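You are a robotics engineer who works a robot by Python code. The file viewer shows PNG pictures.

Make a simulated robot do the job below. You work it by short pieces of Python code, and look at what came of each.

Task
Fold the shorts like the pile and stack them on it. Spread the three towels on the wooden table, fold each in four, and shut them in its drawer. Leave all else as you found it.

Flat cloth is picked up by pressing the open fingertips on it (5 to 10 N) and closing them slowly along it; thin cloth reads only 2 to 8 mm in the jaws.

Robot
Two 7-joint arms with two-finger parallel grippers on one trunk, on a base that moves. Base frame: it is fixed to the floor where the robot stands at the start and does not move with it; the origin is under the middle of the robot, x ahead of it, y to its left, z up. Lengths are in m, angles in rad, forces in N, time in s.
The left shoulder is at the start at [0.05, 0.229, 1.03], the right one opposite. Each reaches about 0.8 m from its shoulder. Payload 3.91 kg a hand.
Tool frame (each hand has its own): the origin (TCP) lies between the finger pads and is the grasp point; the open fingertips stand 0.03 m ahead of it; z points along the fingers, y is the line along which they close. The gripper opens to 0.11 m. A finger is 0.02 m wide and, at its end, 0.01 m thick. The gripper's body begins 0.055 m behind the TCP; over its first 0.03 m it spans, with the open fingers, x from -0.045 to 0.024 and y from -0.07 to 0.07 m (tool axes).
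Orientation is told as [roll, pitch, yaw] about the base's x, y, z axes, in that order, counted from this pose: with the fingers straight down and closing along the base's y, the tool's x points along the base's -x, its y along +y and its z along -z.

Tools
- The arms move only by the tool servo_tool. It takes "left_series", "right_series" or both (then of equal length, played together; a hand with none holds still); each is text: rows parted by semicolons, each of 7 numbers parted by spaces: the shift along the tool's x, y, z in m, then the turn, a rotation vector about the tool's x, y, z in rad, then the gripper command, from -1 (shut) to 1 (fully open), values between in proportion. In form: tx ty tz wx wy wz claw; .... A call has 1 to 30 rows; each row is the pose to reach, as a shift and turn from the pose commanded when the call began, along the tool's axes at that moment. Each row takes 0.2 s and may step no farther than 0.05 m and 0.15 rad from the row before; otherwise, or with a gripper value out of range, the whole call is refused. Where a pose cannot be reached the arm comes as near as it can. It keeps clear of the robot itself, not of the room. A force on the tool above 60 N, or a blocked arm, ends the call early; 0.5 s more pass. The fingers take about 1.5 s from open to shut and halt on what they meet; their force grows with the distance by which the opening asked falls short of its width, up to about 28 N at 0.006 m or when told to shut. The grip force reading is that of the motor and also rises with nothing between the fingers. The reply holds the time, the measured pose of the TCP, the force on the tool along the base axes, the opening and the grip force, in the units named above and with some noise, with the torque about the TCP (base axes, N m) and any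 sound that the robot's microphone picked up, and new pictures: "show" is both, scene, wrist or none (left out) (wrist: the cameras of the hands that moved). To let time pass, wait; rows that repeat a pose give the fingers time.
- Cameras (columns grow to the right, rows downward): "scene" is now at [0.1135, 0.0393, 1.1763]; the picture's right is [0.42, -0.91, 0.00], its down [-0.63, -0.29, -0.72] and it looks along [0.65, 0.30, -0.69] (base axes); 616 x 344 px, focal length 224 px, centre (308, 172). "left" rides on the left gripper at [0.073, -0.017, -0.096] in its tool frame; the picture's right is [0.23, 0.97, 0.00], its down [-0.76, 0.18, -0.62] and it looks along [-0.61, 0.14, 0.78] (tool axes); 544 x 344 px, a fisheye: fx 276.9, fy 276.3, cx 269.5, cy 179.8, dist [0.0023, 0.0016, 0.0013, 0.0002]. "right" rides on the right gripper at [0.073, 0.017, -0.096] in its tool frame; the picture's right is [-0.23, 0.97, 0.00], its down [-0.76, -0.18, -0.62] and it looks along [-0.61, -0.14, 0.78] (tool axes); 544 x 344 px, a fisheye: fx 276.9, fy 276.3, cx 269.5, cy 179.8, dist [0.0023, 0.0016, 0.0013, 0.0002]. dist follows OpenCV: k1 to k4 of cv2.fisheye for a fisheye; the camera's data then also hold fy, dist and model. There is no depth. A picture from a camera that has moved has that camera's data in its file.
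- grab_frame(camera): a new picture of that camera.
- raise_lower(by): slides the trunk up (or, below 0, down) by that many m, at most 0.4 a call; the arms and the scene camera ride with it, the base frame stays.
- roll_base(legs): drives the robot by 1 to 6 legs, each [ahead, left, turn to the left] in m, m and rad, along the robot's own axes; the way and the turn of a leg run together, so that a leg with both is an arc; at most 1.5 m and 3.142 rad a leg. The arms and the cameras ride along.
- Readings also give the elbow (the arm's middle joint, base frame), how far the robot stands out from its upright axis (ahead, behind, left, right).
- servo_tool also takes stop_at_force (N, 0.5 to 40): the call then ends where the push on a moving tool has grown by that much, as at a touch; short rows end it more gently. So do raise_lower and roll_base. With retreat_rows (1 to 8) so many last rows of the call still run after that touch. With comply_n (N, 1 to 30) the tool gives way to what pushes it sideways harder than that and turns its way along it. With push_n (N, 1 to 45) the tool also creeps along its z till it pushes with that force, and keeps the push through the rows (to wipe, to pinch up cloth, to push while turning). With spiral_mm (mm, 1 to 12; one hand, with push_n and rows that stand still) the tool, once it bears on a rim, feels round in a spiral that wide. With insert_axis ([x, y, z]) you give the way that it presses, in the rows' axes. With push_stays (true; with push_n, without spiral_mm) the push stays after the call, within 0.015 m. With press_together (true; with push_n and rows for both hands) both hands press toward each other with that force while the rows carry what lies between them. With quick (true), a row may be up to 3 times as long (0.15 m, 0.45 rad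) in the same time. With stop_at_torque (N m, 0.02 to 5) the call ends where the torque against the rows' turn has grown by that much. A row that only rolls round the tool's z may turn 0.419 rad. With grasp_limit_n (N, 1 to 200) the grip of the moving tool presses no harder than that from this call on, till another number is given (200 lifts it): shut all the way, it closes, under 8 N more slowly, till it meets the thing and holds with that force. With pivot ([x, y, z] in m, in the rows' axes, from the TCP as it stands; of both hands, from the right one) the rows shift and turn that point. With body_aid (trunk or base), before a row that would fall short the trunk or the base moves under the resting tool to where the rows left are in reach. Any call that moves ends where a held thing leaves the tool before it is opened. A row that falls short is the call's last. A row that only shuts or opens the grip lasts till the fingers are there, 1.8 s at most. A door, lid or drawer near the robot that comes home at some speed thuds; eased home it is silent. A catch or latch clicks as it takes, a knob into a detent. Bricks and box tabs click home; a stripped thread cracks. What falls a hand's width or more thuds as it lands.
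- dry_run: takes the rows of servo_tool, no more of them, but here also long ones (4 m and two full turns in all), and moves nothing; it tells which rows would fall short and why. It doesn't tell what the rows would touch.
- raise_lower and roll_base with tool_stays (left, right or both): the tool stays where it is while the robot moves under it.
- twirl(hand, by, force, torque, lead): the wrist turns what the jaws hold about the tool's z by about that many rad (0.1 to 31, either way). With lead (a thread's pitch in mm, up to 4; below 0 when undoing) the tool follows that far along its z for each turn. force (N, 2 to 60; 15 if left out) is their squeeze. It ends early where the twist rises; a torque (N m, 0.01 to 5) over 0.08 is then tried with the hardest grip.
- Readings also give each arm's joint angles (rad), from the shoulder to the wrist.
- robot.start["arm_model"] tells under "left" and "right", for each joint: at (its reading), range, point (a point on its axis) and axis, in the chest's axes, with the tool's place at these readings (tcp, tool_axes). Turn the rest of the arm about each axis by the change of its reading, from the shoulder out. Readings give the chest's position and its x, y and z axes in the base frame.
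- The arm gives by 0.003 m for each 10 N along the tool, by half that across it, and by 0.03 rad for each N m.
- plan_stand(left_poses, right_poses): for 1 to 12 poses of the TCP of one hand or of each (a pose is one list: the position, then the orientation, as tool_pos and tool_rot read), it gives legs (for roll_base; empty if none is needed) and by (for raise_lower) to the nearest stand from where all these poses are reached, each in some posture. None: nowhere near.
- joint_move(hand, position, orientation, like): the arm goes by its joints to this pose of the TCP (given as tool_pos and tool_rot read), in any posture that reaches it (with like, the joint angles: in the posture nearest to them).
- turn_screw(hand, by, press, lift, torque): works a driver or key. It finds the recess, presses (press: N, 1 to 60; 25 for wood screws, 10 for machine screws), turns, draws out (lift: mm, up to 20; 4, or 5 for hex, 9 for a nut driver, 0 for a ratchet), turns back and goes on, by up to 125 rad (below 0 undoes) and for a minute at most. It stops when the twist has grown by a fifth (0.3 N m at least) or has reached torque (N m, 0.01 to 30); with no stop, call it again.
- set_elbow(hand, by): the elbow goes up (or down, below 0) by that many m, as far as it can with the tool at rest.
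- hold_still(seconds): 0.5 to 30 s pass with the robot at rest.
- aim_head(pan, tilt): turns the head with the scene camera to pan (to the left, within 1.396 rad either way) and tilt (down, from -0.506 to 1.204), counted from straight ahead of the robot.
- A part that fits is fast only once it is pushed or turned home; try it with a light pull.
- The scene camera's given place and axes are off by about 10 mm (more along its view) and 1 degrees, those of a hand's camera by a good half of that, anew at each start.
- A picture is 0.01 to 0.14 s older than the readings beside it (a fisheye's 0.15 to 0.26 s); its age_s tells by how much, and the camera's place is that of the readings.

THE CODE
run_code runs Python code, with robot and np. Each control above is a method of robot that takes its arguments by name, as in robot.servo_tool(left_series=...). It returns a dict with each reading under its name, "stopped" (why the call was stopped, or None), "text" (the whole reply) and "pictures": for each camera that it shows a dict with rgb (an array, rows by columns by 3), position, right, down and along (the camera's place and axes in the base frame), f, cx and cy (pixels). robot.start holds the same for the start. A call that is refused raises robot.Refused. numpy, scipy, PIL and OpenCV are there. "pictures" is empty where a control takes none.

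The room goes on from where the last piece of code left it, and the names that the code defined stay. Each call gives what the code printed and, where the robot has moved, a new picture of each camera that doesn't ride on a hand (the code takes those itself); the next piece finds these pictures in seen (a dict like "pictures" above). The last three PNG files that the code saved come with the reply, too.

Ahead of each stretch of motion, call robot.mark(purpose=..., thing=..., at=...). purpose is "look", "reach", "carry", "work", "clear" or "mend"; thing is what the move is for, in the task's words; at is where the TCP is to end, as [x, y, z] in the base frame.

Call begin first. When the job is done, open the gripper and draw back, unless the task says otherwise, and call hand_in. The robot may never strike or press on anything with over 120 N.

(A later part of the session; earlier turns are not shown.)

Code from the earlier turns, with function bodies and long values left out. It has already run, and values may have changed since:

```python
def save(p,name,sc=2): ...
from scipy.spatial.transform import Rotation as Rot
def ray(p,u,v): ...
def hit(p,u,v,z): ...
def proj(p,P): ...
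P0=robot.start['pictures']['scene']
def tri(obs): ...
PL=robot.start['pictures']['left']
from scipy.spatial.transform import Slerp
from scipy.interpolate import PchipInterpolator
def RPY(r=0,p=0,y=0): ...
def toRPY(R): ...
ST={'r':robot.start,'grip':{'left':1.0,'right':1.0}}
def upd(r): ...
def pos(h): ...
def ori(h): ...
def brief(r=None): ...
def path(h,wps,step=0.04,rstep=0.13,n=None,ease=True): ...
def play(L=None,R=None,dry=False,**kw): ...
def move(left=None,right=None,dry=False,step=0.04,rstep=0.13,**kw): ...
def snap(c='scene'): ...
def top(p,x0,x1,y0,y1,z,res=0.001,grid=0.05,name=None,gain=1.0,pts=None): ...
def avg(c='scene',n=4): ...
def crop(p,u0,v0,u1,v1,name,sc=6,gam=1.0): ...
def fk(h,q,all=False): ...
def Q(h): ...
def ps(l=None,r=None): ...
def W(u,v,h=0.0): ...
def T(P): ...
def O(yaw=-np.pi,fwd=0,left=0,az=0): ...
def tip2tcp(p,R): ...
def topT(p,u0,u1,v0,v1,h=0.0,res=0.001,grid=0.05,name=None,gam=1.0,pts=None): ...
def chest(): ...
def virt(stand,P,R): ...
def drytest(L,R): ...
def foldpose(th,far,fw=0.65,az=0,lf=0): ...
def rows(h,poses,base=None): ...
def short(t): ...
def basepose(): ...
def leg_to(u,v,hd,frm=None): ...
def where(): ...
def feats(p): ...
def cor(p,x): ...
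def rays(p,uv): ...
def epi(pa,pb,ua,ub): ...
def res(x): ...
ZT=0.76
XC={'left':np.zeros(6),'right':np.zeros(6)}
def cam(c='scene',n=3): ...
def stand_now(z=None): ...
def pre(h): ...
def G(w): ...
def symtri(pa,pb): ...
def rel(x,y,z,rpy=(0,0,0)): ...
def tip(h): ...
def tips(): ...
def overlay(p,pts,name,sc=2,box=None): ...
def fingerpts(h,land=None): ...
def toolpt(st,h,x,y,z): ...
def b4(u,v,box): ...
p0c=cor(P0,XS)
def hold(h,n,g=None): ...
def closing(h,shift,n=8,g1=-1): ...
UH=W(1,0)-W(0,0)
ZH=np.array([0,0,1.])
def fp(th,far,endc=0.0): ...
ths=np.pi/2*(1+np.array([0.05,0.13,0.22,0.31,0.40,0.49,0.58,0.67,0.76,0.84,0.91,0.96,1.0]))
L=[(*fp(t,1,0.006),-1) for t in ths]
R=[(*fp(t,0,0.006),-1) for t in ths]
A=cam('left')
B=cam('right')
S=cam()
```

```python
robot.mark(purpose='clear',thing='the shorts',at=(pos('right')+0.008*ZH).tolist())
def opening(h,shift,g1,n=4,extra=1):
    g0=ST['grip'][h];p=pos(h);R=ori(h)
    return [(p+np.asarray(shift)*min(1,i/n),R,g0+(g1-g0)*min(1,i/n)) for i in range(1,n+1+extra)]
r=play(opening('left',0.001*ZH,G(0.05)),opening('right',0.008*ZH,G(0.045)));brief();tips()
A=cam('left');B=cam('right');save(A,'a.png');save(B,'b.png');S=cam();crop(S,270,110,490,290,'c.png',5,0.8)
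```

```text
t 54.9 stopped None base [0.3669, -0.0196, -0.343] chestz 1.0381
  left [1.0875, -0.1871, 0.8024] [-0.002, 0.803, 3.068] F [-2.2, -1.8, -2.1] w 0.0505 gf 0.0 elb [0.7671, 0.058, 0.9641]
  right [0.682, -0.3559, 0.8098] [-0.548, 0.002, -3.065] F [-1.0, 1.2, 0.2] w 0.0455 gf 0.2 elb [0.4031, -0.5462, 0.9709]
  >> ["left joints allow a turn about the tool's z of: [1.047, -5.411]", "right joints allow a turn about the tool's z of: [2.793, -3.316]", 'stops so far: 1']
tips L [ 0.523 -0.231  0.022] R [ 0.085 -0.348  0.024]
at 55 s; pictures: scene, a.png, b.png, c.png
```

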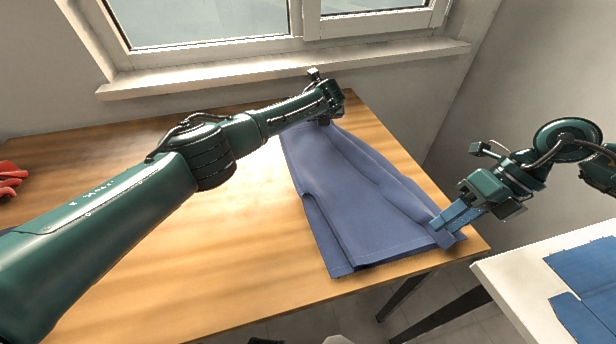

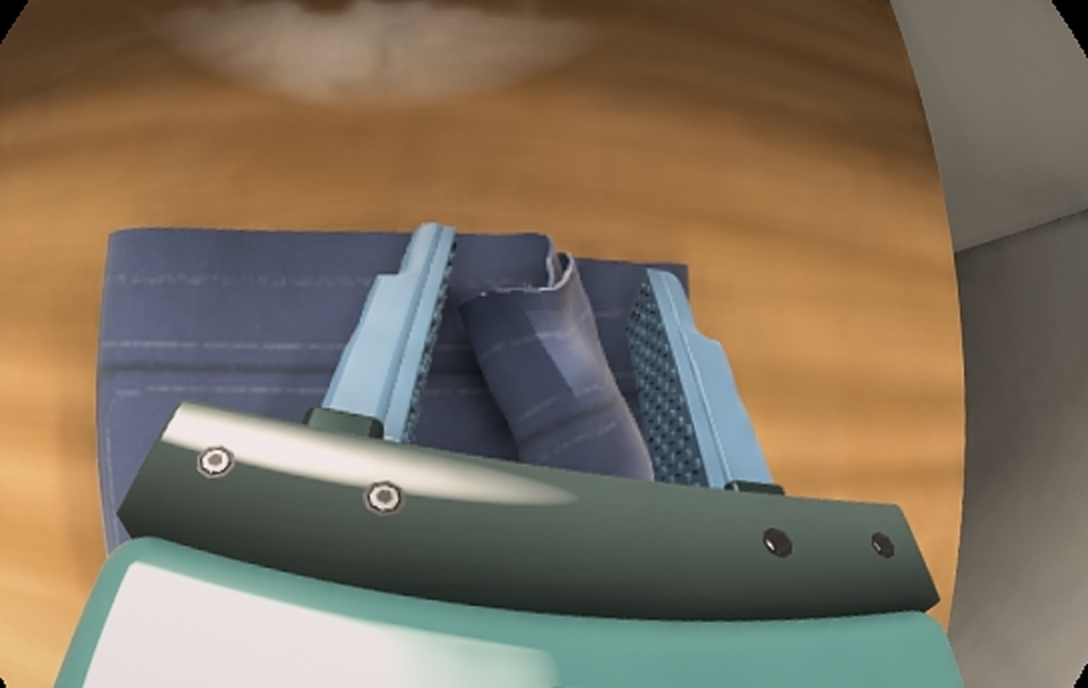

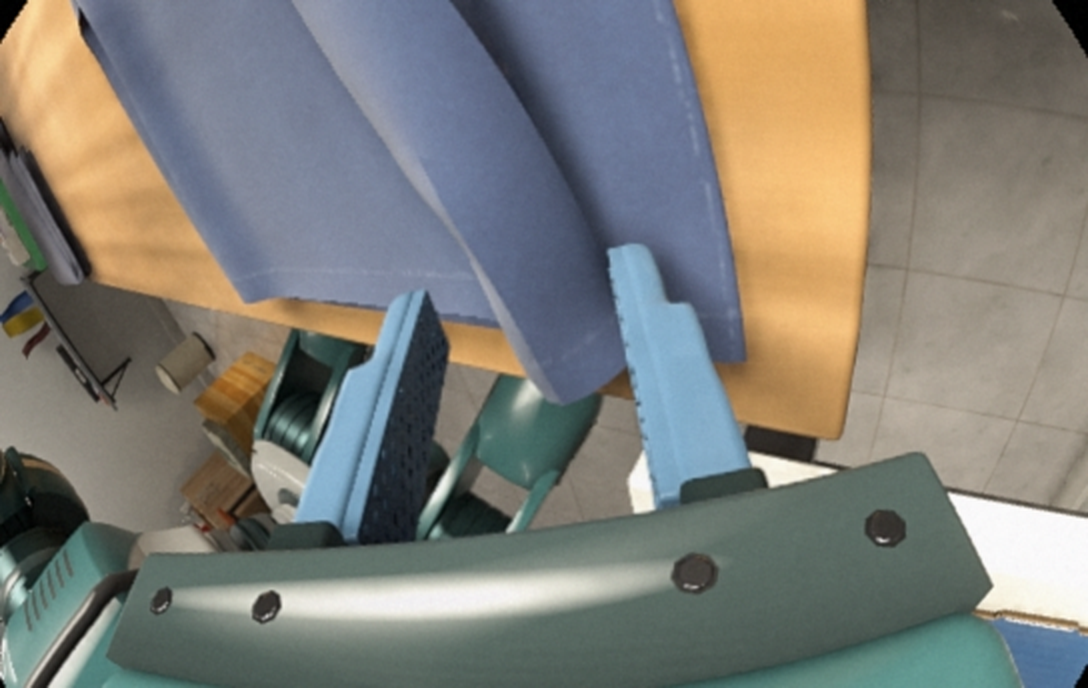

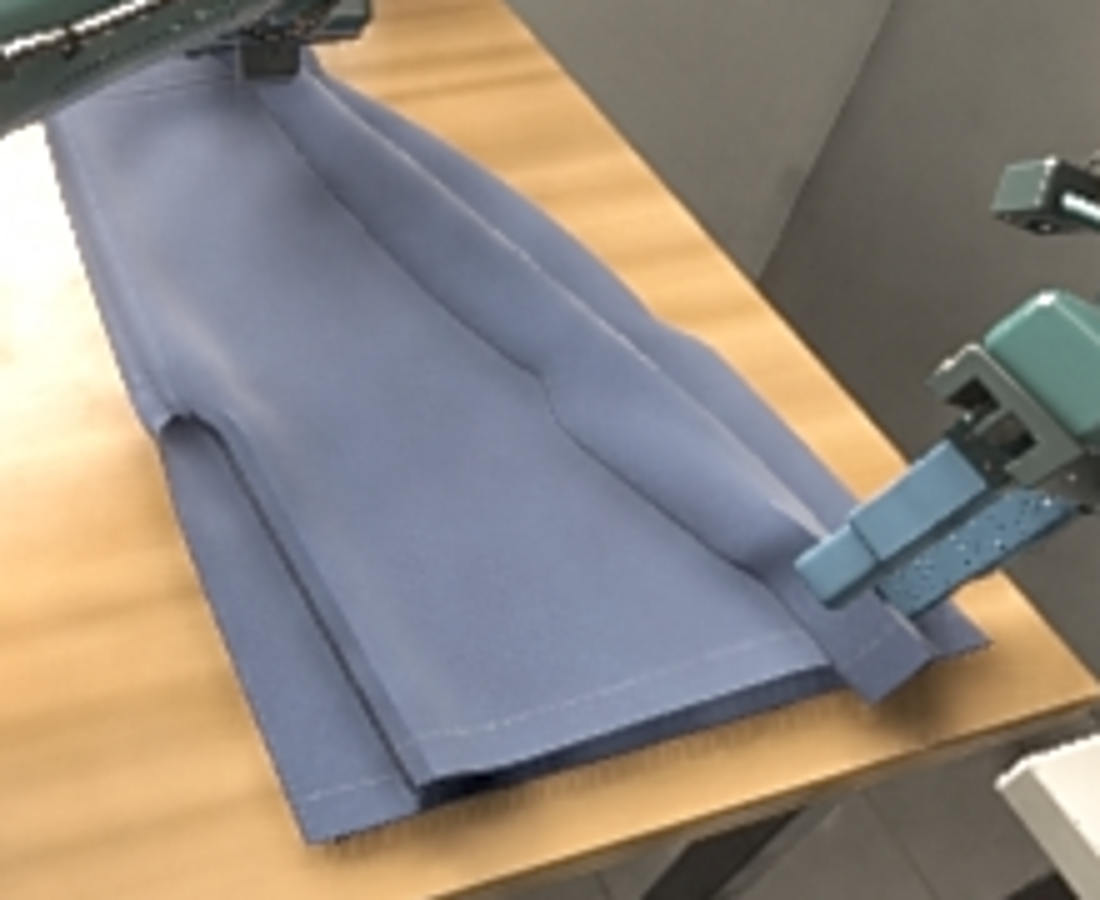

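```python
def fing(u,v,h,R,w,side):
    """TCP so that the inner tip face of the finger on tool side (+1/-1 along y) is at u,v,h"""
    return W(u,v,h)-R@[0,side*w/2,0.03]
Rr=O(-np.pi,0,-0.06,0);Rl=O(-np.pi,0.82,0,-0.2);Rl2=O(-np.pi,0.9,0,-0.35)
print('y axes',Rr[:,1],Rl[:,1])
wr=[(fing(0.09,-0.312,0.026,O(-np.pi,0,0.25,0),0.06,-1),O(-np.pi,0,0.25,0),G(0.06)),(fing(0.09,-0.308,0.012,Rr,0.066,-1),Rr,G(0.066)),(fing(0.09,-0.36,0.012,Rr,0.066,-1),Rr),(fing(0.09,-0.415,0.013,Rr,0.066,-1),Rr)]
wl=[(fing(0.518,-0.198,0.019,ori('left'),0.055,-1),ori('left'),G(0.055)),(fing(0.517,-0.198,0.018,ori('left'),0.06,-1),ori('left'),G(0.06)),(fing(0.517,-0.245,0.019,Rl,0.06,-1),Rl),(fing(0.517,-0.295,0.020,Rl2,0.06,-1),Rl2)]
def timed(h,wps,ns):
    """waypoints with a given number of rows for each stretch"""
    P=[pos(h)];Rs=[ori(h)];Gs=[ST['grip'][h]]
    for w in wps:
        P.append(np.array(w[0]) if w[0] is not None else P[-1]);Rs.append(w[1] if len(w)>1 and w[1] is not None else Rs[-1]);Gs.append(w[2] if len(w)>2 and w[2] is not None else Gs[-1])
    s=np.r_[0,np.cumsum(ns)];t=np.arange(1,s[-1]+1)
    pp=PchipInterpolator(s,np.array(P))(t) if len(P)>2 else np.array([P[0]+(P[1]-P[0])*k/s[-1] for k in t])
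    rr=Slerp(s,Rot.from_matrix(np.array(Rs)))(t)
    return [(pp[i],rr[i].as_matrix(),float(np.interp(t[i],s,Gs))) for i in range(len(t))]
L=timed('left',wl,[3,3,4,4]);R=timed('right',wr,[3,3,4,4])
t=play(L,R,dry=True)
if 'every row' in t:
    robot.mark(purpose='work',thing='the shorts',at=R[-1][0].tolist())
    r=play(L,R);brief();tips()
    A=cam('left');B=cam('right');save(A,'a.png');save(B,'b.png');S=cam();crop(S,270,110,490,290,'c.png',5,0.8)
```

```text
y axes [ 0.079 -0.995  0.06 ] [-0.121 -0.993  0.   ]
dry: left hand would fall short: row 12, 13, 14 (row 12: the arm is stretched; short by 0.009 m and 0.035 rad; the last pose is in reach with the trunk moved by -0.1 m; with body_aid the robot looks for a place from which the rows are in reach)
at 55 s; pictures: scene
```

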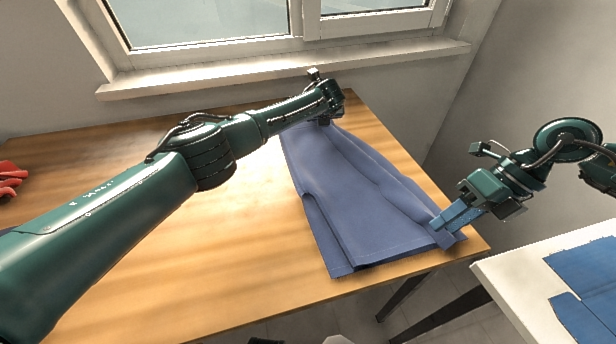

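```python
Rl=O(-np.pi,0.95,0,-0.3);Rl2=O(-np.pi,1.08,0,-0.45)
wl=[(fing(0.518,-0.198,0.019,ori('left'),0.055,-1),ori('left'),G(0.055)),(fing(0.517,-0.198,0.018,O(-np.pi,0.86,0,-0.18),0.055,-1),O(-np.pi,0.86,0,-0.18),G(0.055)),(fing(0.517,-0.245,0.020,Rl,0.055,-1),Rl),(fing(0.515,-0.292,0.021,Rl2,0.055,-1),Rl2)]
L=timed('left',wl,[3,3,4,4])
t=play(L,R,dry=True)
if 'every row' in t:
    robot.mark(purpose='work',thing='the shorts',at=R[-1][0].tolist())
    r=play(L,R);brief();tips()
    A=cam('left');B=cam('right');save(A,'a.png');save(B,'b.png');S=cam();crop(S,270,110,490,290,'c.png',5,0.8)
```

```text
dry: every row is in reach
t 58.2 stopped None base [0.3669, -0.0196, -0.343] chestz 1.0381
  left [1.071, -0.2674, 0.7954] [0.005, 1.075, 2.775] F [-2.4, -1.8, -1.5] w 0.0548 gf 0.1 elb [0.751, 0.038, 0.945]
  right [0.6948, -0.438, 0.8047] [0.056, -0.002, -3.059] F [-1.3, 1.8, -0.2] w 0.066 gf 0.0 elb [0.4182, -0.5471, 0.9969]
  >> ["left joints allow a turn about the tool's z of: [1.396, -4.887]", "right joints allow a turn about the tool's z of: [2.618, -3.316]", 'stops so far: 1']
tips L [ 0.503 -0.318  0.021] R [ 0.091 -0.448  0.015]
at 58 s; pictures: scene, a.png, b.png, c.png
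```

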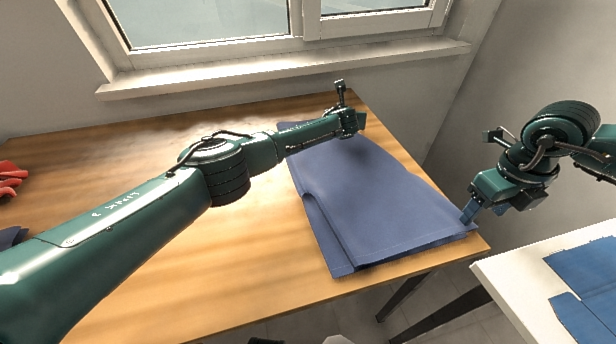

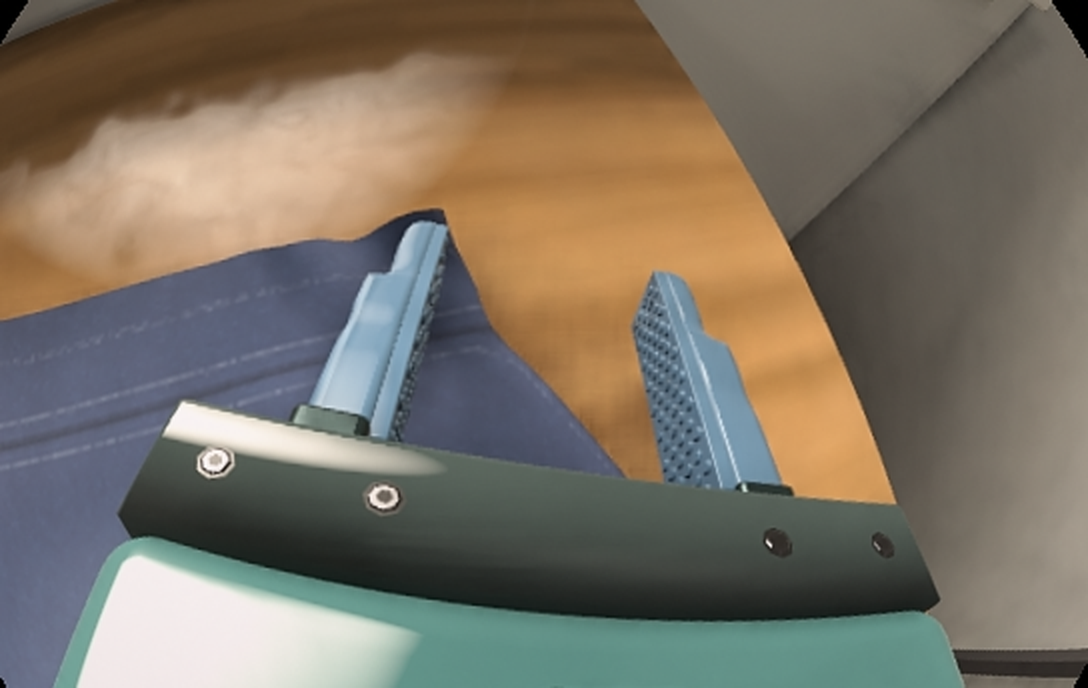

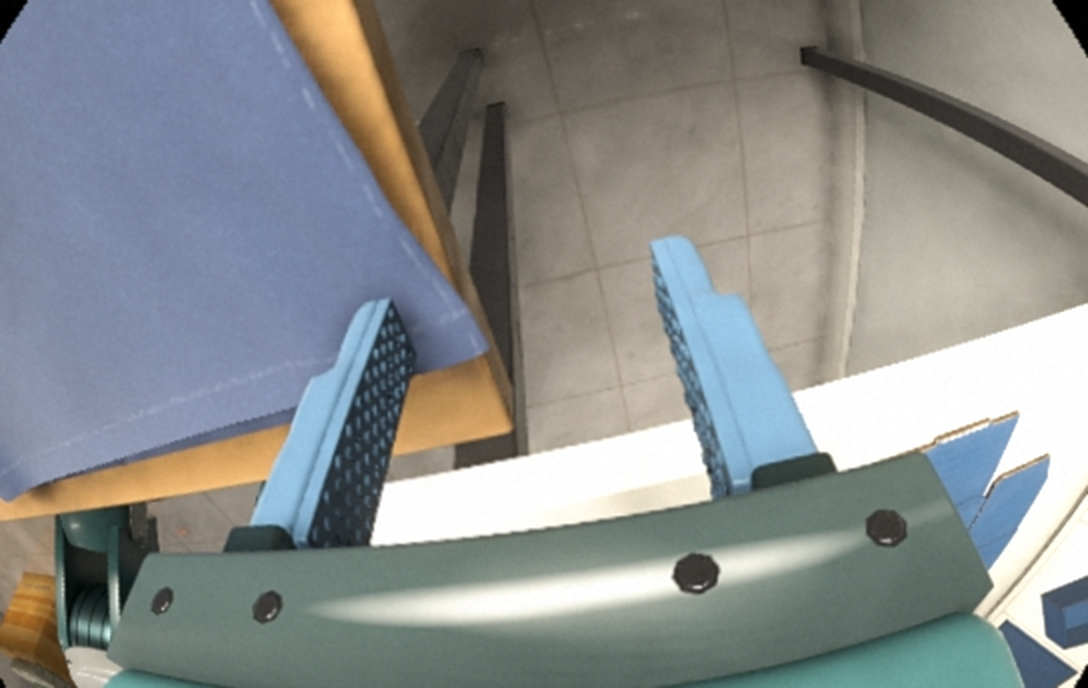

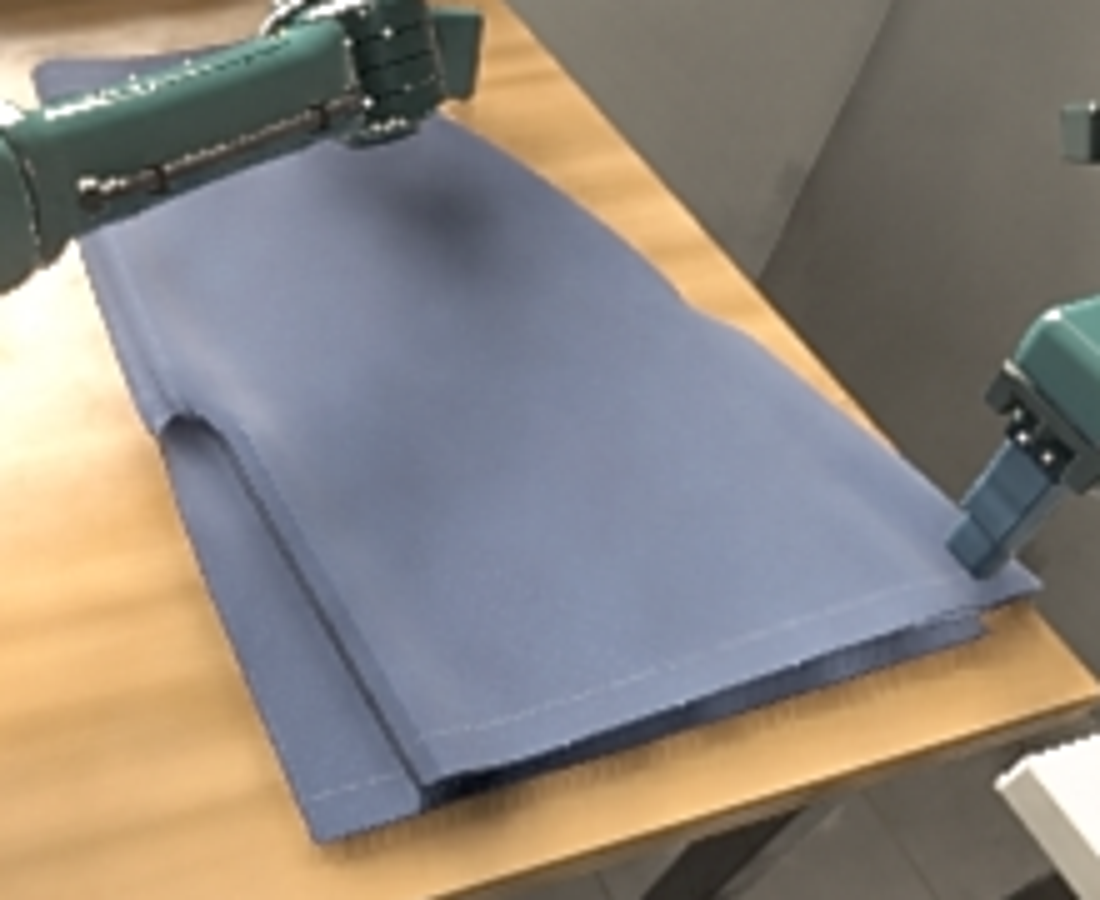

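```python
RL=O(-np.pi/2);RR_=O(-1.5*np.pi)
wl=[(pos('left')+0.05*ZH-0.03*UH,ori('left')),(tip2tcp(W(0.34,-0.2,0.09),O(-2.4,0.4)),O(-2.4,0.4),G(0.065)),(tip2tcp(W(0.266,-0.15,0.06),RL),RL,G(0.07))]
wr=[(pos('right')+0.05*ZH,ori('right')),(tip2tcp(W(0.18,-0.42,0.09),O(-3.9)),O(-3.9),G(0.07)),(tip2tcp(W(0.266,-0.335,0.06),RR_),RR_,G(0.07))]
t=move(wl,wr,dry=True)
if 'every row' in t:
    robot.mark(purpose='reach',thing='the shorts',at=W(0.266,-0.335,0.04).tolist())
    r=move(wl,wr);brief();tips();print(Q('left'),Q('right'))
    A=cam('left');B=cam('right');S=cam()
    topT(S,0,0.65,-0.5,0.05,name='c.png',h=0.008,res=0.0007,gam=0.8)
    overlay(A,fingerpts('left',0.008),'a.png',2);overlay(B,fingerpts('right',0.008),'b.png',2)
```

```text
dry: every row is in reach
t 62.7 stopped None base [0.3669, -0.0196, -0.343] chestz 1.0376
  left [0.8455, -0.1284, 0.8501] [0.0, -0.002, -1.489] F [-1.3, -1.2, -1.2] w 0.0696 gf 0.1 elb [0.79, 0.1539, 0.953]
  right [0.8609, -0.3126, 0.8495] [0.003, -0.002, 1.651] F [-1.0, 1.3, -0.5] w 0.0703 gf 0.1 elb [0.5869, -0.4319, 1.0059]
  >> ["left joints allow a turn about the tool's z of: [2.967, -2.967]", "right joints allow a turn about the tool's z of: [1.047, -4.887]", 'stops so far: 1']
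tips L [ 0.266 -0.15   0.06 ] R [ 0.266 -0.335  0.06 ]
[ 1.258  0.3   -1.127  1.518  1.239 -1.883 -0.049] [ 1.45   0.349 -1.349  1.19  -1.742  1.696  1.965]
at 63 s; pictures: scene, c.png, a.png, b.png
```

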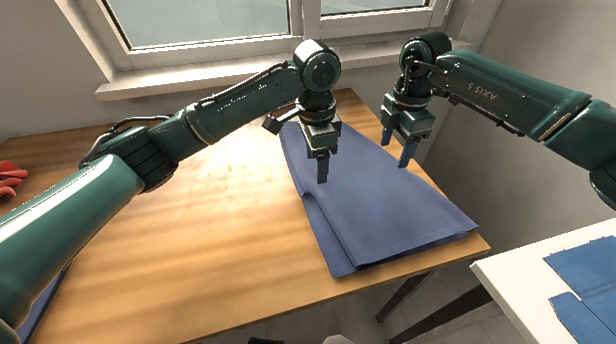

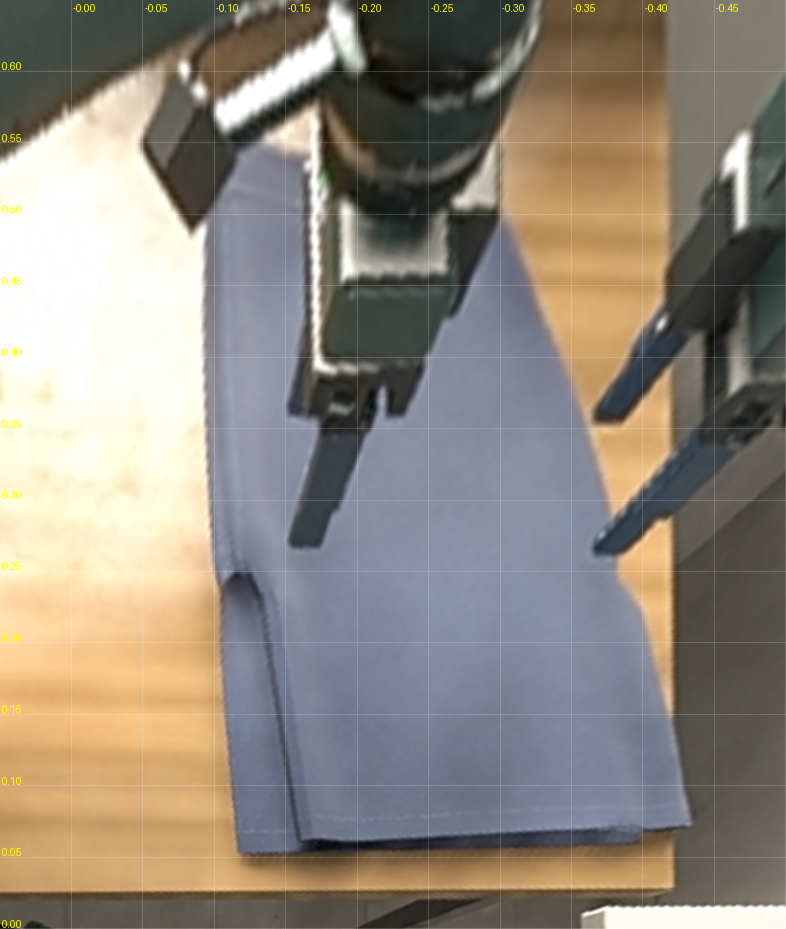

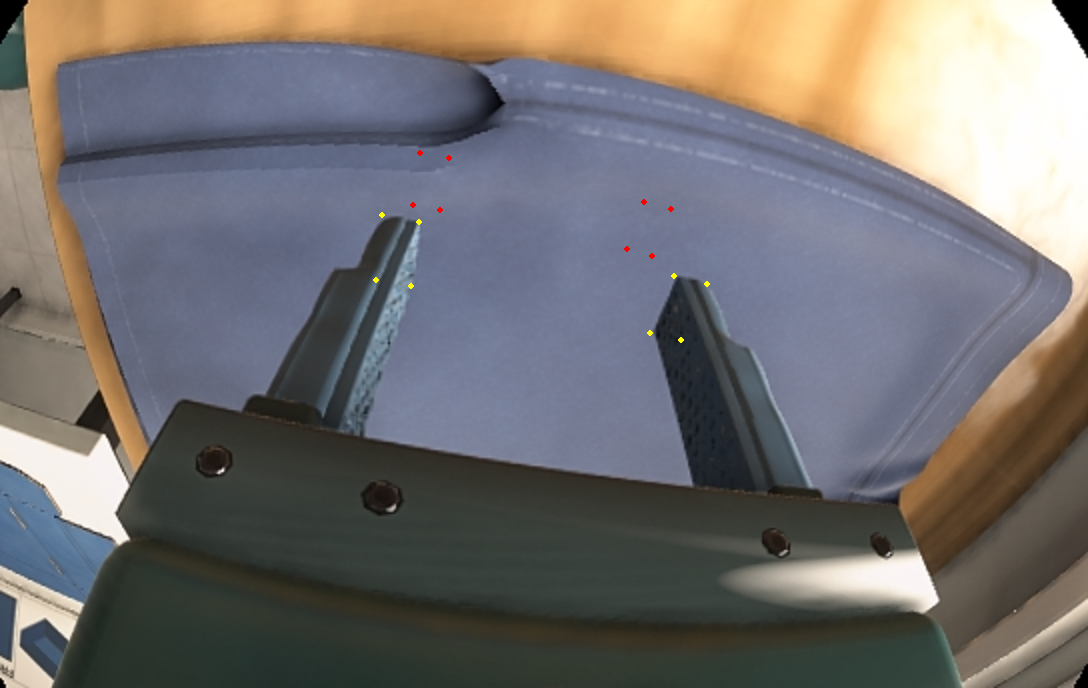

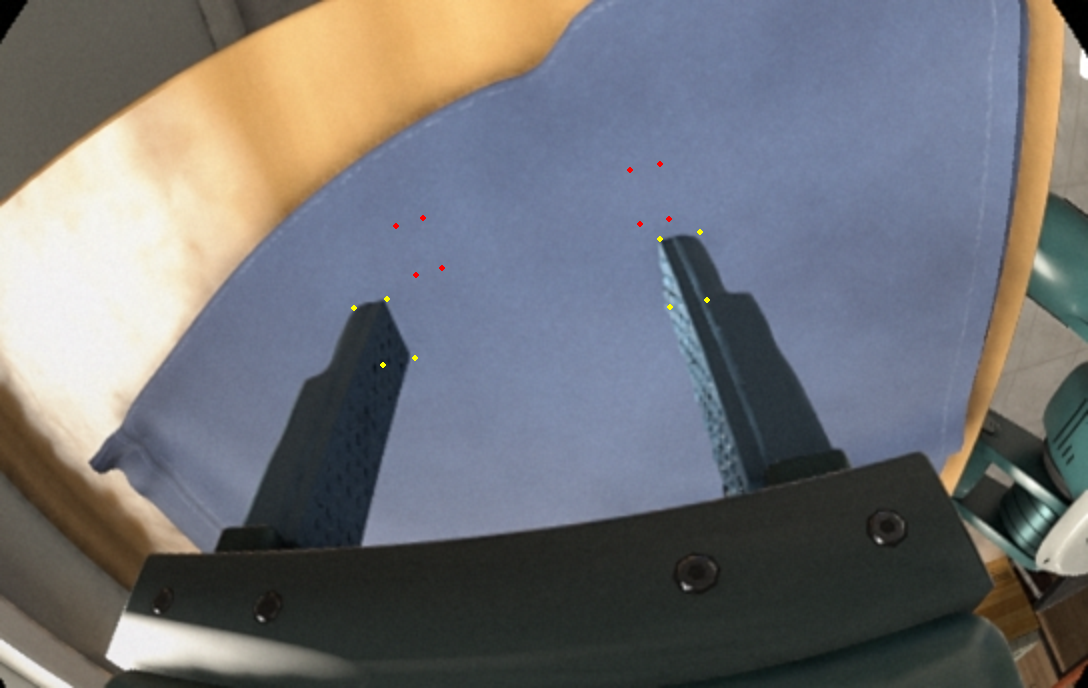

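```python
r=move([(tip2tcp(W(0.266,-0.157,0.018),RL),RL)],[(tip2tcp(W(0.268,-0.328,0.018),RR_),RR_)])
r=play(hold('left',7),hold('right',7),push_n=9);brief();tips()
robot.mark(purpose='work',thing='the shorts',at=pos('right').tolist())
r=play(closing('left',[0,0,0],11),closing('right',[0,0,0],11),push_n=9);brief();tips()
A=cam('left');B=cam('right');S=cam();save(A,'a.png');save(B,'b.png');crop(S,270,110,490,290,'c.png',5,0.8)
```

```text
t 65.3 stopped None base [0.3669, -0.0196, -0.343] chestz 1.0383
  left [0.8475, -0.1354, 0.7932] [0.005, -0.006, -1.491] F [-1.3, -0.1, 9.6] w 0.0696 gf 0.0 elb [0.7889, 0.158, 0.9499]
  right [0.8617, -0.3061, 0.7972] [-0.007, 0.002, 1.644] F [-2.0, 0.2, 10.3] w 0.0703 gf 0.0 elb [0.5861, -0.4269, 0.981]
  >> ["left joints allow a turn about the tool's z of: [2.967, -3.142]", "right joints allow a turn about the tool's z of: [1.047, -4.887]", 'stops so far: 1']
tips L [ 0.267 -0.157  0.003] R [ 0.268 -0.328  0.007]
t 70.1 stopped None base [0.3669, -0.0196, -0.343] chestz 1.0381
  left [0.8477, -0.136, 0.7938] [0.005, -0.002, -1.492] F [-0.8, -1.7, 8.9] w 0.0096 gf 26.0 elb [0.789, 0.157, 0.9501]
  right [0.8614, -0.3054, 0.7996] [-0.01, 0.0, 1.651] F [-2.4, 2.0, 9.6] w 0.0106 gf 26.9 elb [0.586, -0.428, 0.9822]
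  >> ["left joints allow a turn about the tool's z of: [2.967, -3.142]", "right joints allow a turn about the tool's z of: [1.047, -4.887]", 'stops so far: 1']
tips L [ 0.267 -0.158  0.004] R [ 0.268 -0.328  0.01 ]
at 70 s; pictures: scene, a.png, b.png, c.png
```

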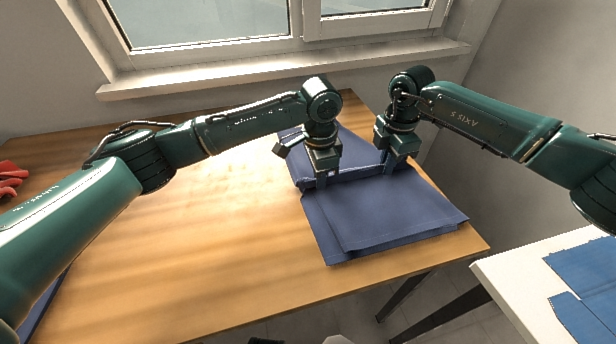

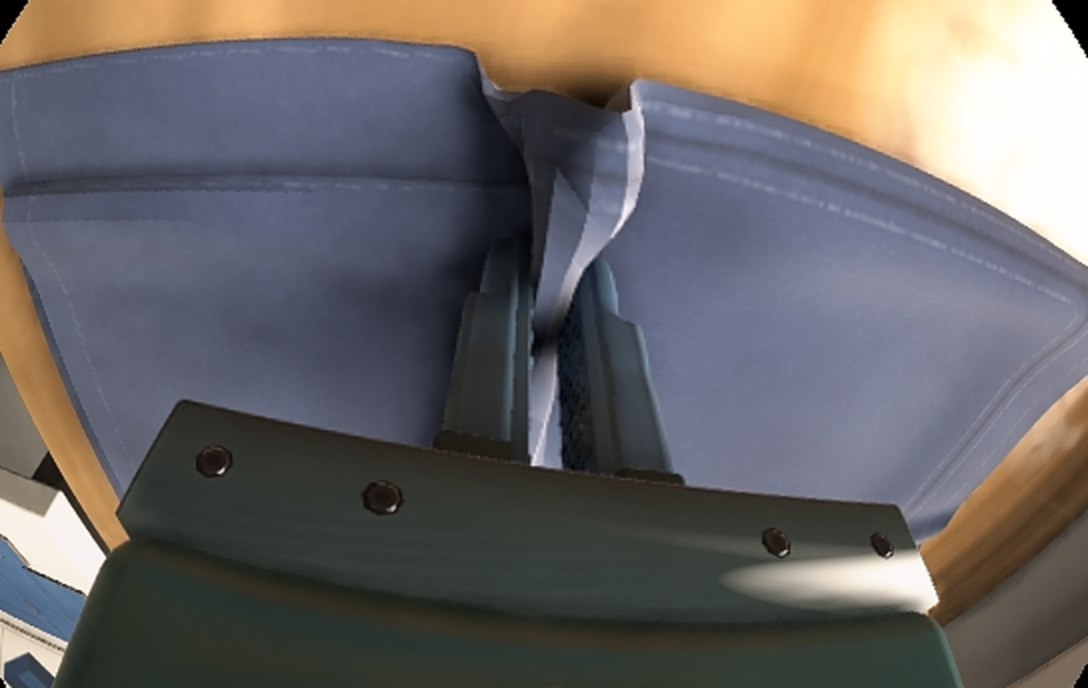

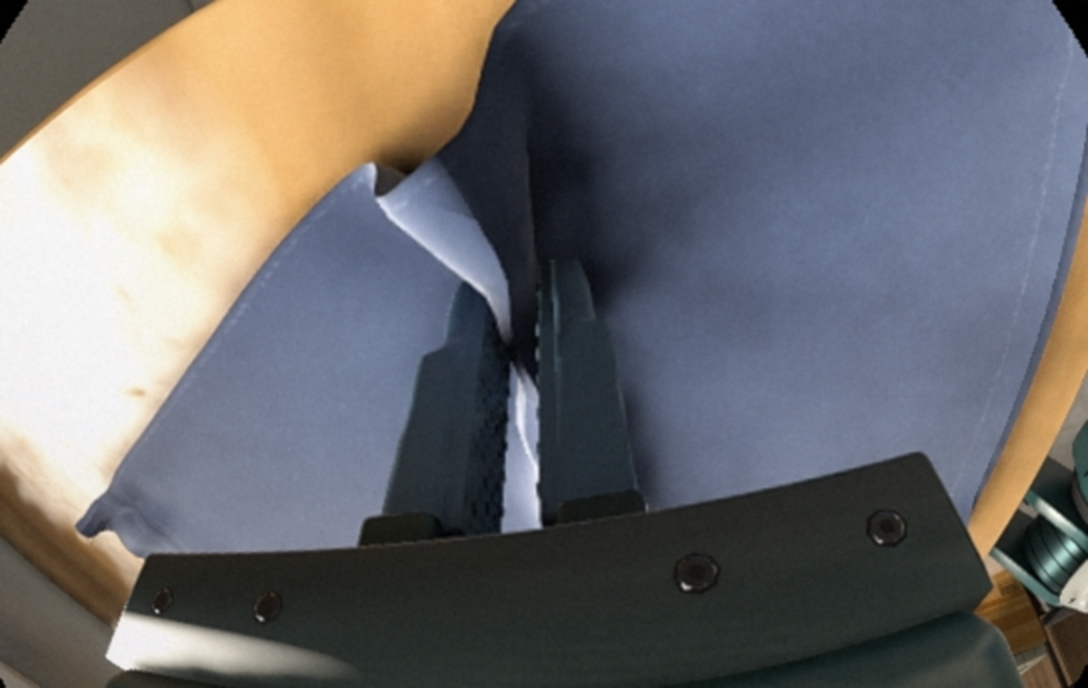

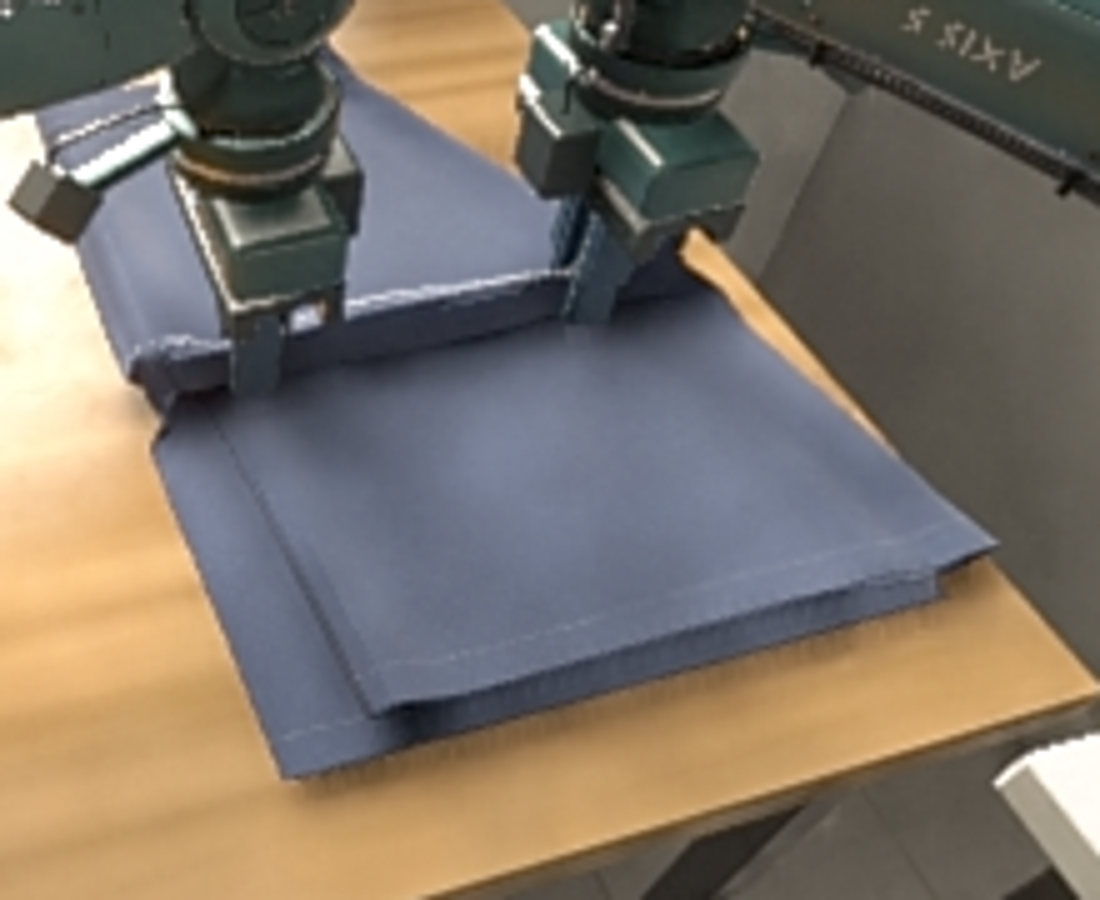

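```python
print('mat',T(hit(p0c,204,311,0)),T(hit(p0c,135,282,0)),T(hit(p0c,184,343,0)))
plc=cor(PL,XC['left']);print(T(hit(plc,476,37,0)),T(hit(plc,353,1,0)),T(hit(plc,488,1,0)))
def lay(k,vl=0.598,vr=0.428):
    u=0.365+(0.082-0.365)*k;h=0.285+(0.046-0.285)*k;fw=0.35+(1.1-0.35)*k
    Rl=O(-np.pi/2,fw);Rr=O(-1.5*np.pi,fw)
    return (tip2tcp(W(u,vl,h),Rl),Rl),(tip2tcp(W(u,vr,h),Rr),Rr)
for S_ in[(-0.33,0.513,0,1.2),(-0.3,0.513,0,1.2),(-0.3,0.513,0,1.15),(-0.3,0.46,0,1.2),(-0.27,0.46,0,1.2)]:
    ks=np.linspace(0,1,7)
    print(S_,short(drytest([(*virt(S_,*lay(k)[0]),-1) for k in ks],[(*virt(S_,*lay(k)[1]),-1) for k in ks])))
crop(P0,110,260,230,344,'a.png',8,0.5)
```

```text
mat [-0.346  0.649 -0.76 ] [-0.369  1.064 -0.76 ] [-0.473  0.649 -0.76 ]
[-0.397  1.185 -0.76 ] [-0.351  0.653 -0.76 ] [-0.561  1.188 -0.76 ]
(-0.33, 0.513, 0, 1.2) right hand would fall short: row 5, 6, 7 (row 5: joint 5, 7 at its end (1 is at the shoulder); short by 0.021 m and 0.052 rad; another posture of the 
(-0.3, 0.513, 0, 1.2) right hand would fall short: row 5, 6, 7 (row 5: joint 5, 7 at its end (1 is at the shoulder); short by 0.03 m and 0.07 rad; another posture of the ar
(-0.3, 0.513, 0, 1.15) right hand would fall short: row 5, 6, 7 (row 5: joint 5, 7 at its end (1 is at the shoulder); short by 0.009 m and 0.017 rad; another posture of the 
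(-0.3, 0.46, 0, 1.2) right hand would fall short: row 5, 6, 7 (row 5: joint 5, 7 at its end (1 is at the shoulder); short by 0.035 m and 0.07 rad; another posture of the a
(-0.27, 0.46, 0, 1.2) right hand would fall short: row 5, 6, 7 (row 5: joint 5, 7 at its end (1 is at the shoulder); short by 0.045 m and 0.105 rad; another posture of the
at 70 s; pictures: scene, a.png
```

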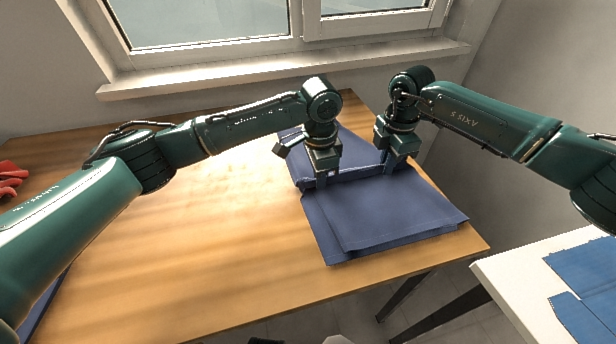

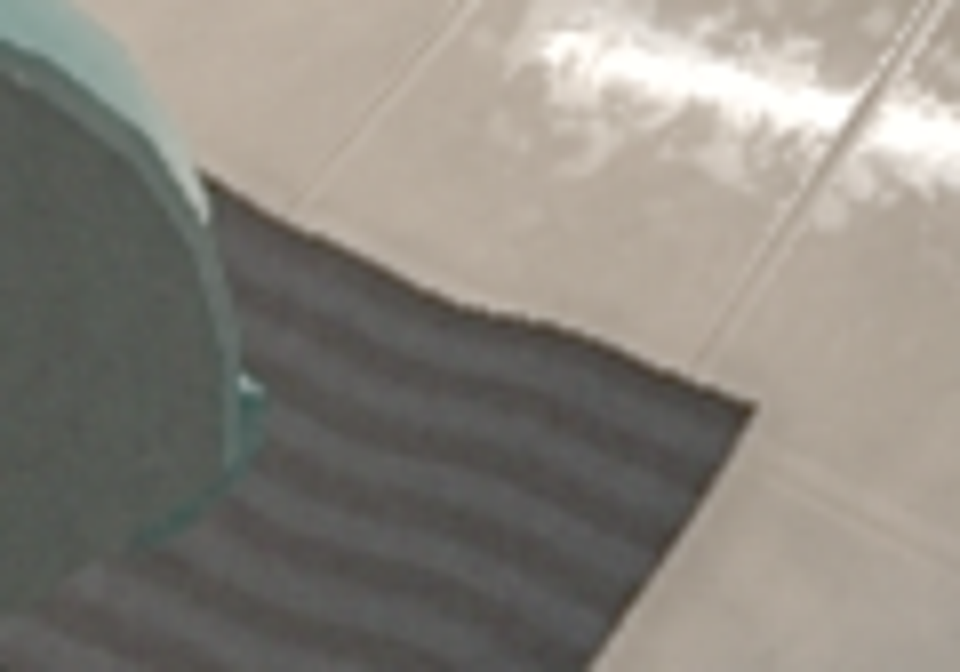

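```python
def lay(k,vl=0.598,vr=0.428,f1=1.1,f0=0.35):
    u=0.365+(0.082-0.365)*k;h=0.285+(0.046-0.285)*k;fw=f0+(f1-f0)*k
    Rl=O(-np.pi/2,fw);Rr=O(-1.5*np.pi,fw)
    return (tip2tcp(W(u,vl,h),Rl),Rl),(tip2tcp(W(u,vr,h),Rr),Rr)
for S_ in[(-0.3,0.42,0,1.1),(-0.3,0.42,0,1.05),(-0.33,0.42,0,1.12),(-0.3,0.42,0.15,1.1),(-0.33,0.42,0.15,1.1),(-0.33,0.42,0.15,1.16)]:
  for f1,f0 in((1.1,0.5),(0.95,0.5)):
    ks=np.linspace(0,1,7)
    print(S_,f1,short(drytest([(*virt(S_,*lay(k,f1=f1,f0=f0)[0]),-1) for k in ks],[(*virt(S_,*lay(k,f1=f1,f0=f0)[1]),-1) for k in ks])))
```

```text
(-0.3, 0.42, 0, 1.1) 1.1 right hand would fall short: row 5, 6, 7 (row 5: joint 5, 7 at its end (1 is at the shoulder); short by 0.012 m and 0.017 rad; another posture of the 
(-0.3, 0.42, 0, 1.1) 0.95 right hand would fall short: row 6, 7 (row 6: joint 5, 7 at its end (1 is at the shoulder); short by 0.045 m and 0.052 rad; another posture of the arm
(-0.3, 0.42, 0, 1.05) 1.1 left hand would fall short: row 6, 7 (row 6: joint 4 at its end (1 is at the shoulder); short by 0.017 m and 0.017 rad; the last pose is in reach with || right hand would fall short: row 6, 7 (row 6: joint 5, 7 at its end (1 is at the shoulder); short by 0.051 m and 0.087 rad; another posture of the arm
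(-0.3, 0.42, 0, 1.05) 0.95 left hand would fall short: row 7 (row 7: joint 4 at its end (1 is at the shoulder); short by 0.065 m and 0.07 rad; the last pose is in reach with the || right hand would fall short: row 6, 7 (row 6: joint 5, 7 at its end (1 is at the shoulder); short by 0.019 m and 0.017 rad; another posture of the arm
(-0.33, 0.42, 0, 1.12) 1.1 right hand would fall short: row 5, 6, 7 (row 5: joint 5, 7 at its end (1 is at the shoulder); short by 0.012 m and 0.017 rad; another posture of the 
(-0.33, 0.42, 0, 1.12) 0.95 right hand would fall short: row 6, 7 (row 6: joint 5, 7 at its end (1 is at the shoulder); short by 0.044 m and 0.052 rad; another posture of the arm
(-0.3, 0.42, 0.15, 1.1) 1.1 right hand would fall short: row 5, 6, 7 (row 5: joint 5, 7 at its end (1 is at the shoulder); short by 0.023 m and 0.035 rad; another posture of the 
(-0.3, 0.42, 0.15, 1.1) 0.95 right hand would fall short: row 6, 7 (row 6: joint 5, 7 at its end (1 is at the shoulder); short by 0.058 m and 0.07 rad; another posture of the arm 
(-0.33, 0.42, 0.15, 1.1) 1.1 right hand would fall short: row 5, 6, 7 (row 5: joint 5, 7 at its end (1 is at the shoulder); short by 0.012 m and 0.017 rad; another posture of the 
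(-0.33, 0.42, 0.15, 1.1) 0.95 right hand would fall short: row 6, 7 (row 6: joint 5, 7 at its end (1 is at the shoulder); short by 0.045 m and 0.052 rad; another posture of the arm
(-0.33, 0.42, 0.15, 1.16) 1.1 right hand would fall short: row 5, 6, 7 (row 5: joint 5, 7 at its end (1 is at the shoulder); short by 0.041 m and 0.07 rad; another posture of the a
(-0.33, 0.42, 0.15, 1.16) 0.95 right hand would fall short: row 5, 6, 7 (row 5: joint 5, 7 at its end (1 is at the shoulder); short by 0.012 m and 0.017 rad; another posture of the
at 70 s; pictures: scene
```

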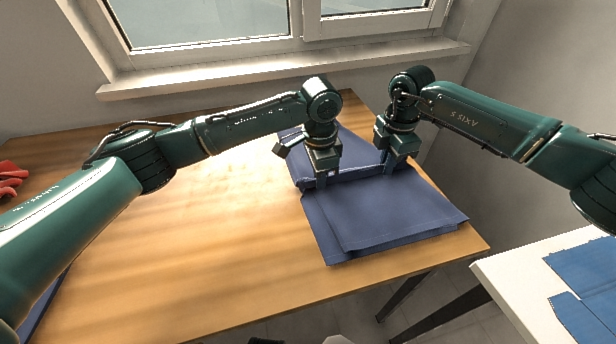

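```python
def lay(k,vl=0.598,vr=0.428,f1=1.05,f0=0.6,fr=0.9,azr=0):
    u=0.365+(0.082-0.365)*k;h=0.285+(0.046-0.285)*k
    Rl=O(-np.pi/2,f0+(f1-f0)*k);Rr=O(-1.5*np.pi,f0+(fr-f0)*k,0,azr*k)
    return (tip2tcp(W(u,vl,h),Rl),Rl),(tip2tcp(W(u,vr,h),Rr),Rr)
for S_ in[(-0.36,0.42,0,1.05),(-0.36,0.42,0,1.1),(-0.34,0.42,-0.15,1.08),(-0.33,0.42,0,1.1)]:
  for fr,azr in((0.95,0),(0.8,0),(0.7,0),(0.95,0.3),(0.85,0.2)):
    ks=np.linspace(0,1,7)
    print(S_,fr,azr,short(drytest([(*virt(S_,*lay(k,fr=fr,azr=azr)[0]),-1) for k in ks],[(*virt(S_,*lay(k,fr=fr,azr=azr)[1]),-1) for k in ks])))
```

```text
(-0.36, 0.42, 0, 1.05) 0.95 0 right hand would fall short: row 1, 7 (row 1: the arm is stretched; short by 0.029 m and 0.07 rad; another posture of the arm reaches the last pose; w
(-0.36, 0.42, 0, 1.05) 0.8 0 right hand would fall short: row 1, 7 (row 1: the arm is stretched; short by 0.029 m and 0.07 rad; another posture of the arm reaches the last pose; w
(-0.36, 0.42, 0, 1.05) 0.7 0 right hand would fall short: row 1 (row 1: the arm is stretched; short by 0.029 m and 0.07 rad; another posture of the arm reaches the last pose; with
(-0.36, 0.42, 0, 1.05) 0.95 0.3 right hand would fall short: row 1, 7 (row 1: the arm is stretched; short by 0.029 m and 0.07 rad; another posture of the arm reaches the last pose; w
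(-0.36, 0.42, 0, 1.05) 0.85 0.2 right hand would fall short: row 1 (row 1: the arm is stretched; short by 0.029 m and 0.07 rad; another posture of the arm reaches the last pose; with
(-0.36, 0.42, 0, 1.1) 0.95 0 right hand would fall short: row 6, 7 (row 6: joint 5, 7 at its end (1 is at the shoulder); short by 0.029 m and 0.035 rad; another posture of the arm
(-0.36, 0.42, 0, 1.1) 0.8 0 right hand would fall short: row 7 (row 7: joint 5, 7 at its end (1 is at the shoulder); short by 0.044 m and 0.035 rad; another posture of the arm re
(-0.36, 0.42, 0, 1.1) 0.7 0 right hand would fall short: row 7 (row 7: joint 5, 7 at its end (1 is at the shoulder); short by 0.006 m and 0.0 rad; another posture of the arm reac
(-0.36, 0.42, 0, 1.1) 0.95 0.3 right hand would fall short: row 7 (row 7: joint 5, 7 at its end (1 is at the shoulder); short by 0.058 m and 0.07 rad; another posture of the arm rea
(-0.36, 0.42, 0, 1.1) 0.85 0.2 right hand would fall short: row 7 (row 7: joint 5, 7 at its end (1 is at the shoulder); short by 0.033 m and 0.035 rad; another posture of the arm re
(-0.34, 0.42, -0.15, 1.08) 0.95 0 right hand would fall short: row 1, 6, 7 (row 1: joint 2 at its end (1 is at the shoulder); short by 0.042 m and 0.07 rad; another posture of the arm 
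(-0.34, 0.42, -0.15, 1.08) 0.8 0 right hand would fall short: row 1, 7 (row 1: joint 2 at its end (1 is at the shoulder); short by 0.042 m and 0.07 rad; another posture of the arm rea
(-0.34, 0.42, -0.15, 1.08) 0.7 0 right hand would fall short: row 1 (row 1: joint 2 at its end (1 is at the shoulder); short by 0.042 m and 0.07 rad; another posture of the arm reache
(-0.34, 0.42, -0.15, 1.08) 0.95 0.3 right hand would fall short: row 1, 7 (row 1: joint 2 at its end (1 is at the shoulder); short by 0.042 m and 0.07 rad; another posture of the arm rea
(-0.34, 0.42, -0.15, 1.08) 0.85 0.2 right hand would fall short: row 1, 7 (row 1: joint 2 at its end (1 is at the shoulder); short by 0.042 m and 0.07 rad; another posture of the arm rea
(-0.33, 0.42, 0, 1.1) 0.95 0 right hand would fall short: row 6, 7 (row 6: joint 5, 7 at its end (1 is at the shoulder); short by 0.042 m and 0.052 rad; another posture of the arm
(-0.33, 0.42, 0, 1.1) 0.8 0 right hand would fall short: row 7 (row 7: joint 5, 7 at its end (1 is at the shoulder); short by 0.061 m and 0.035 rad; another posture of the arm re
(-0.33, 0.42, 0, 1.1) 0.7 0 right hand would fall short: row 7 (row 7: joint 5, 7 at its end (1 is at the shoulder); short by 0.023 m and 0.017 rad; another posture of the arm re
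(-0.33, 0.42, 0, 1.1) 0.95 0.3 right hand would fall short: row 6, 7 (row 6: joint 5, 7 at its end (1 is at the shoulder); short by 0.008 m and 0.017 rad; another posture of the arm
(-0.33, 0.42, 0, 1.1) 0.85 0.2 right hand would fall short: row 7 (row 7: joint 5, 7 at its end (1 is at the shoulder); short by 0.048 m and 0.052 rad; another posture of the arm re
at 70 s; pictures: scene
```

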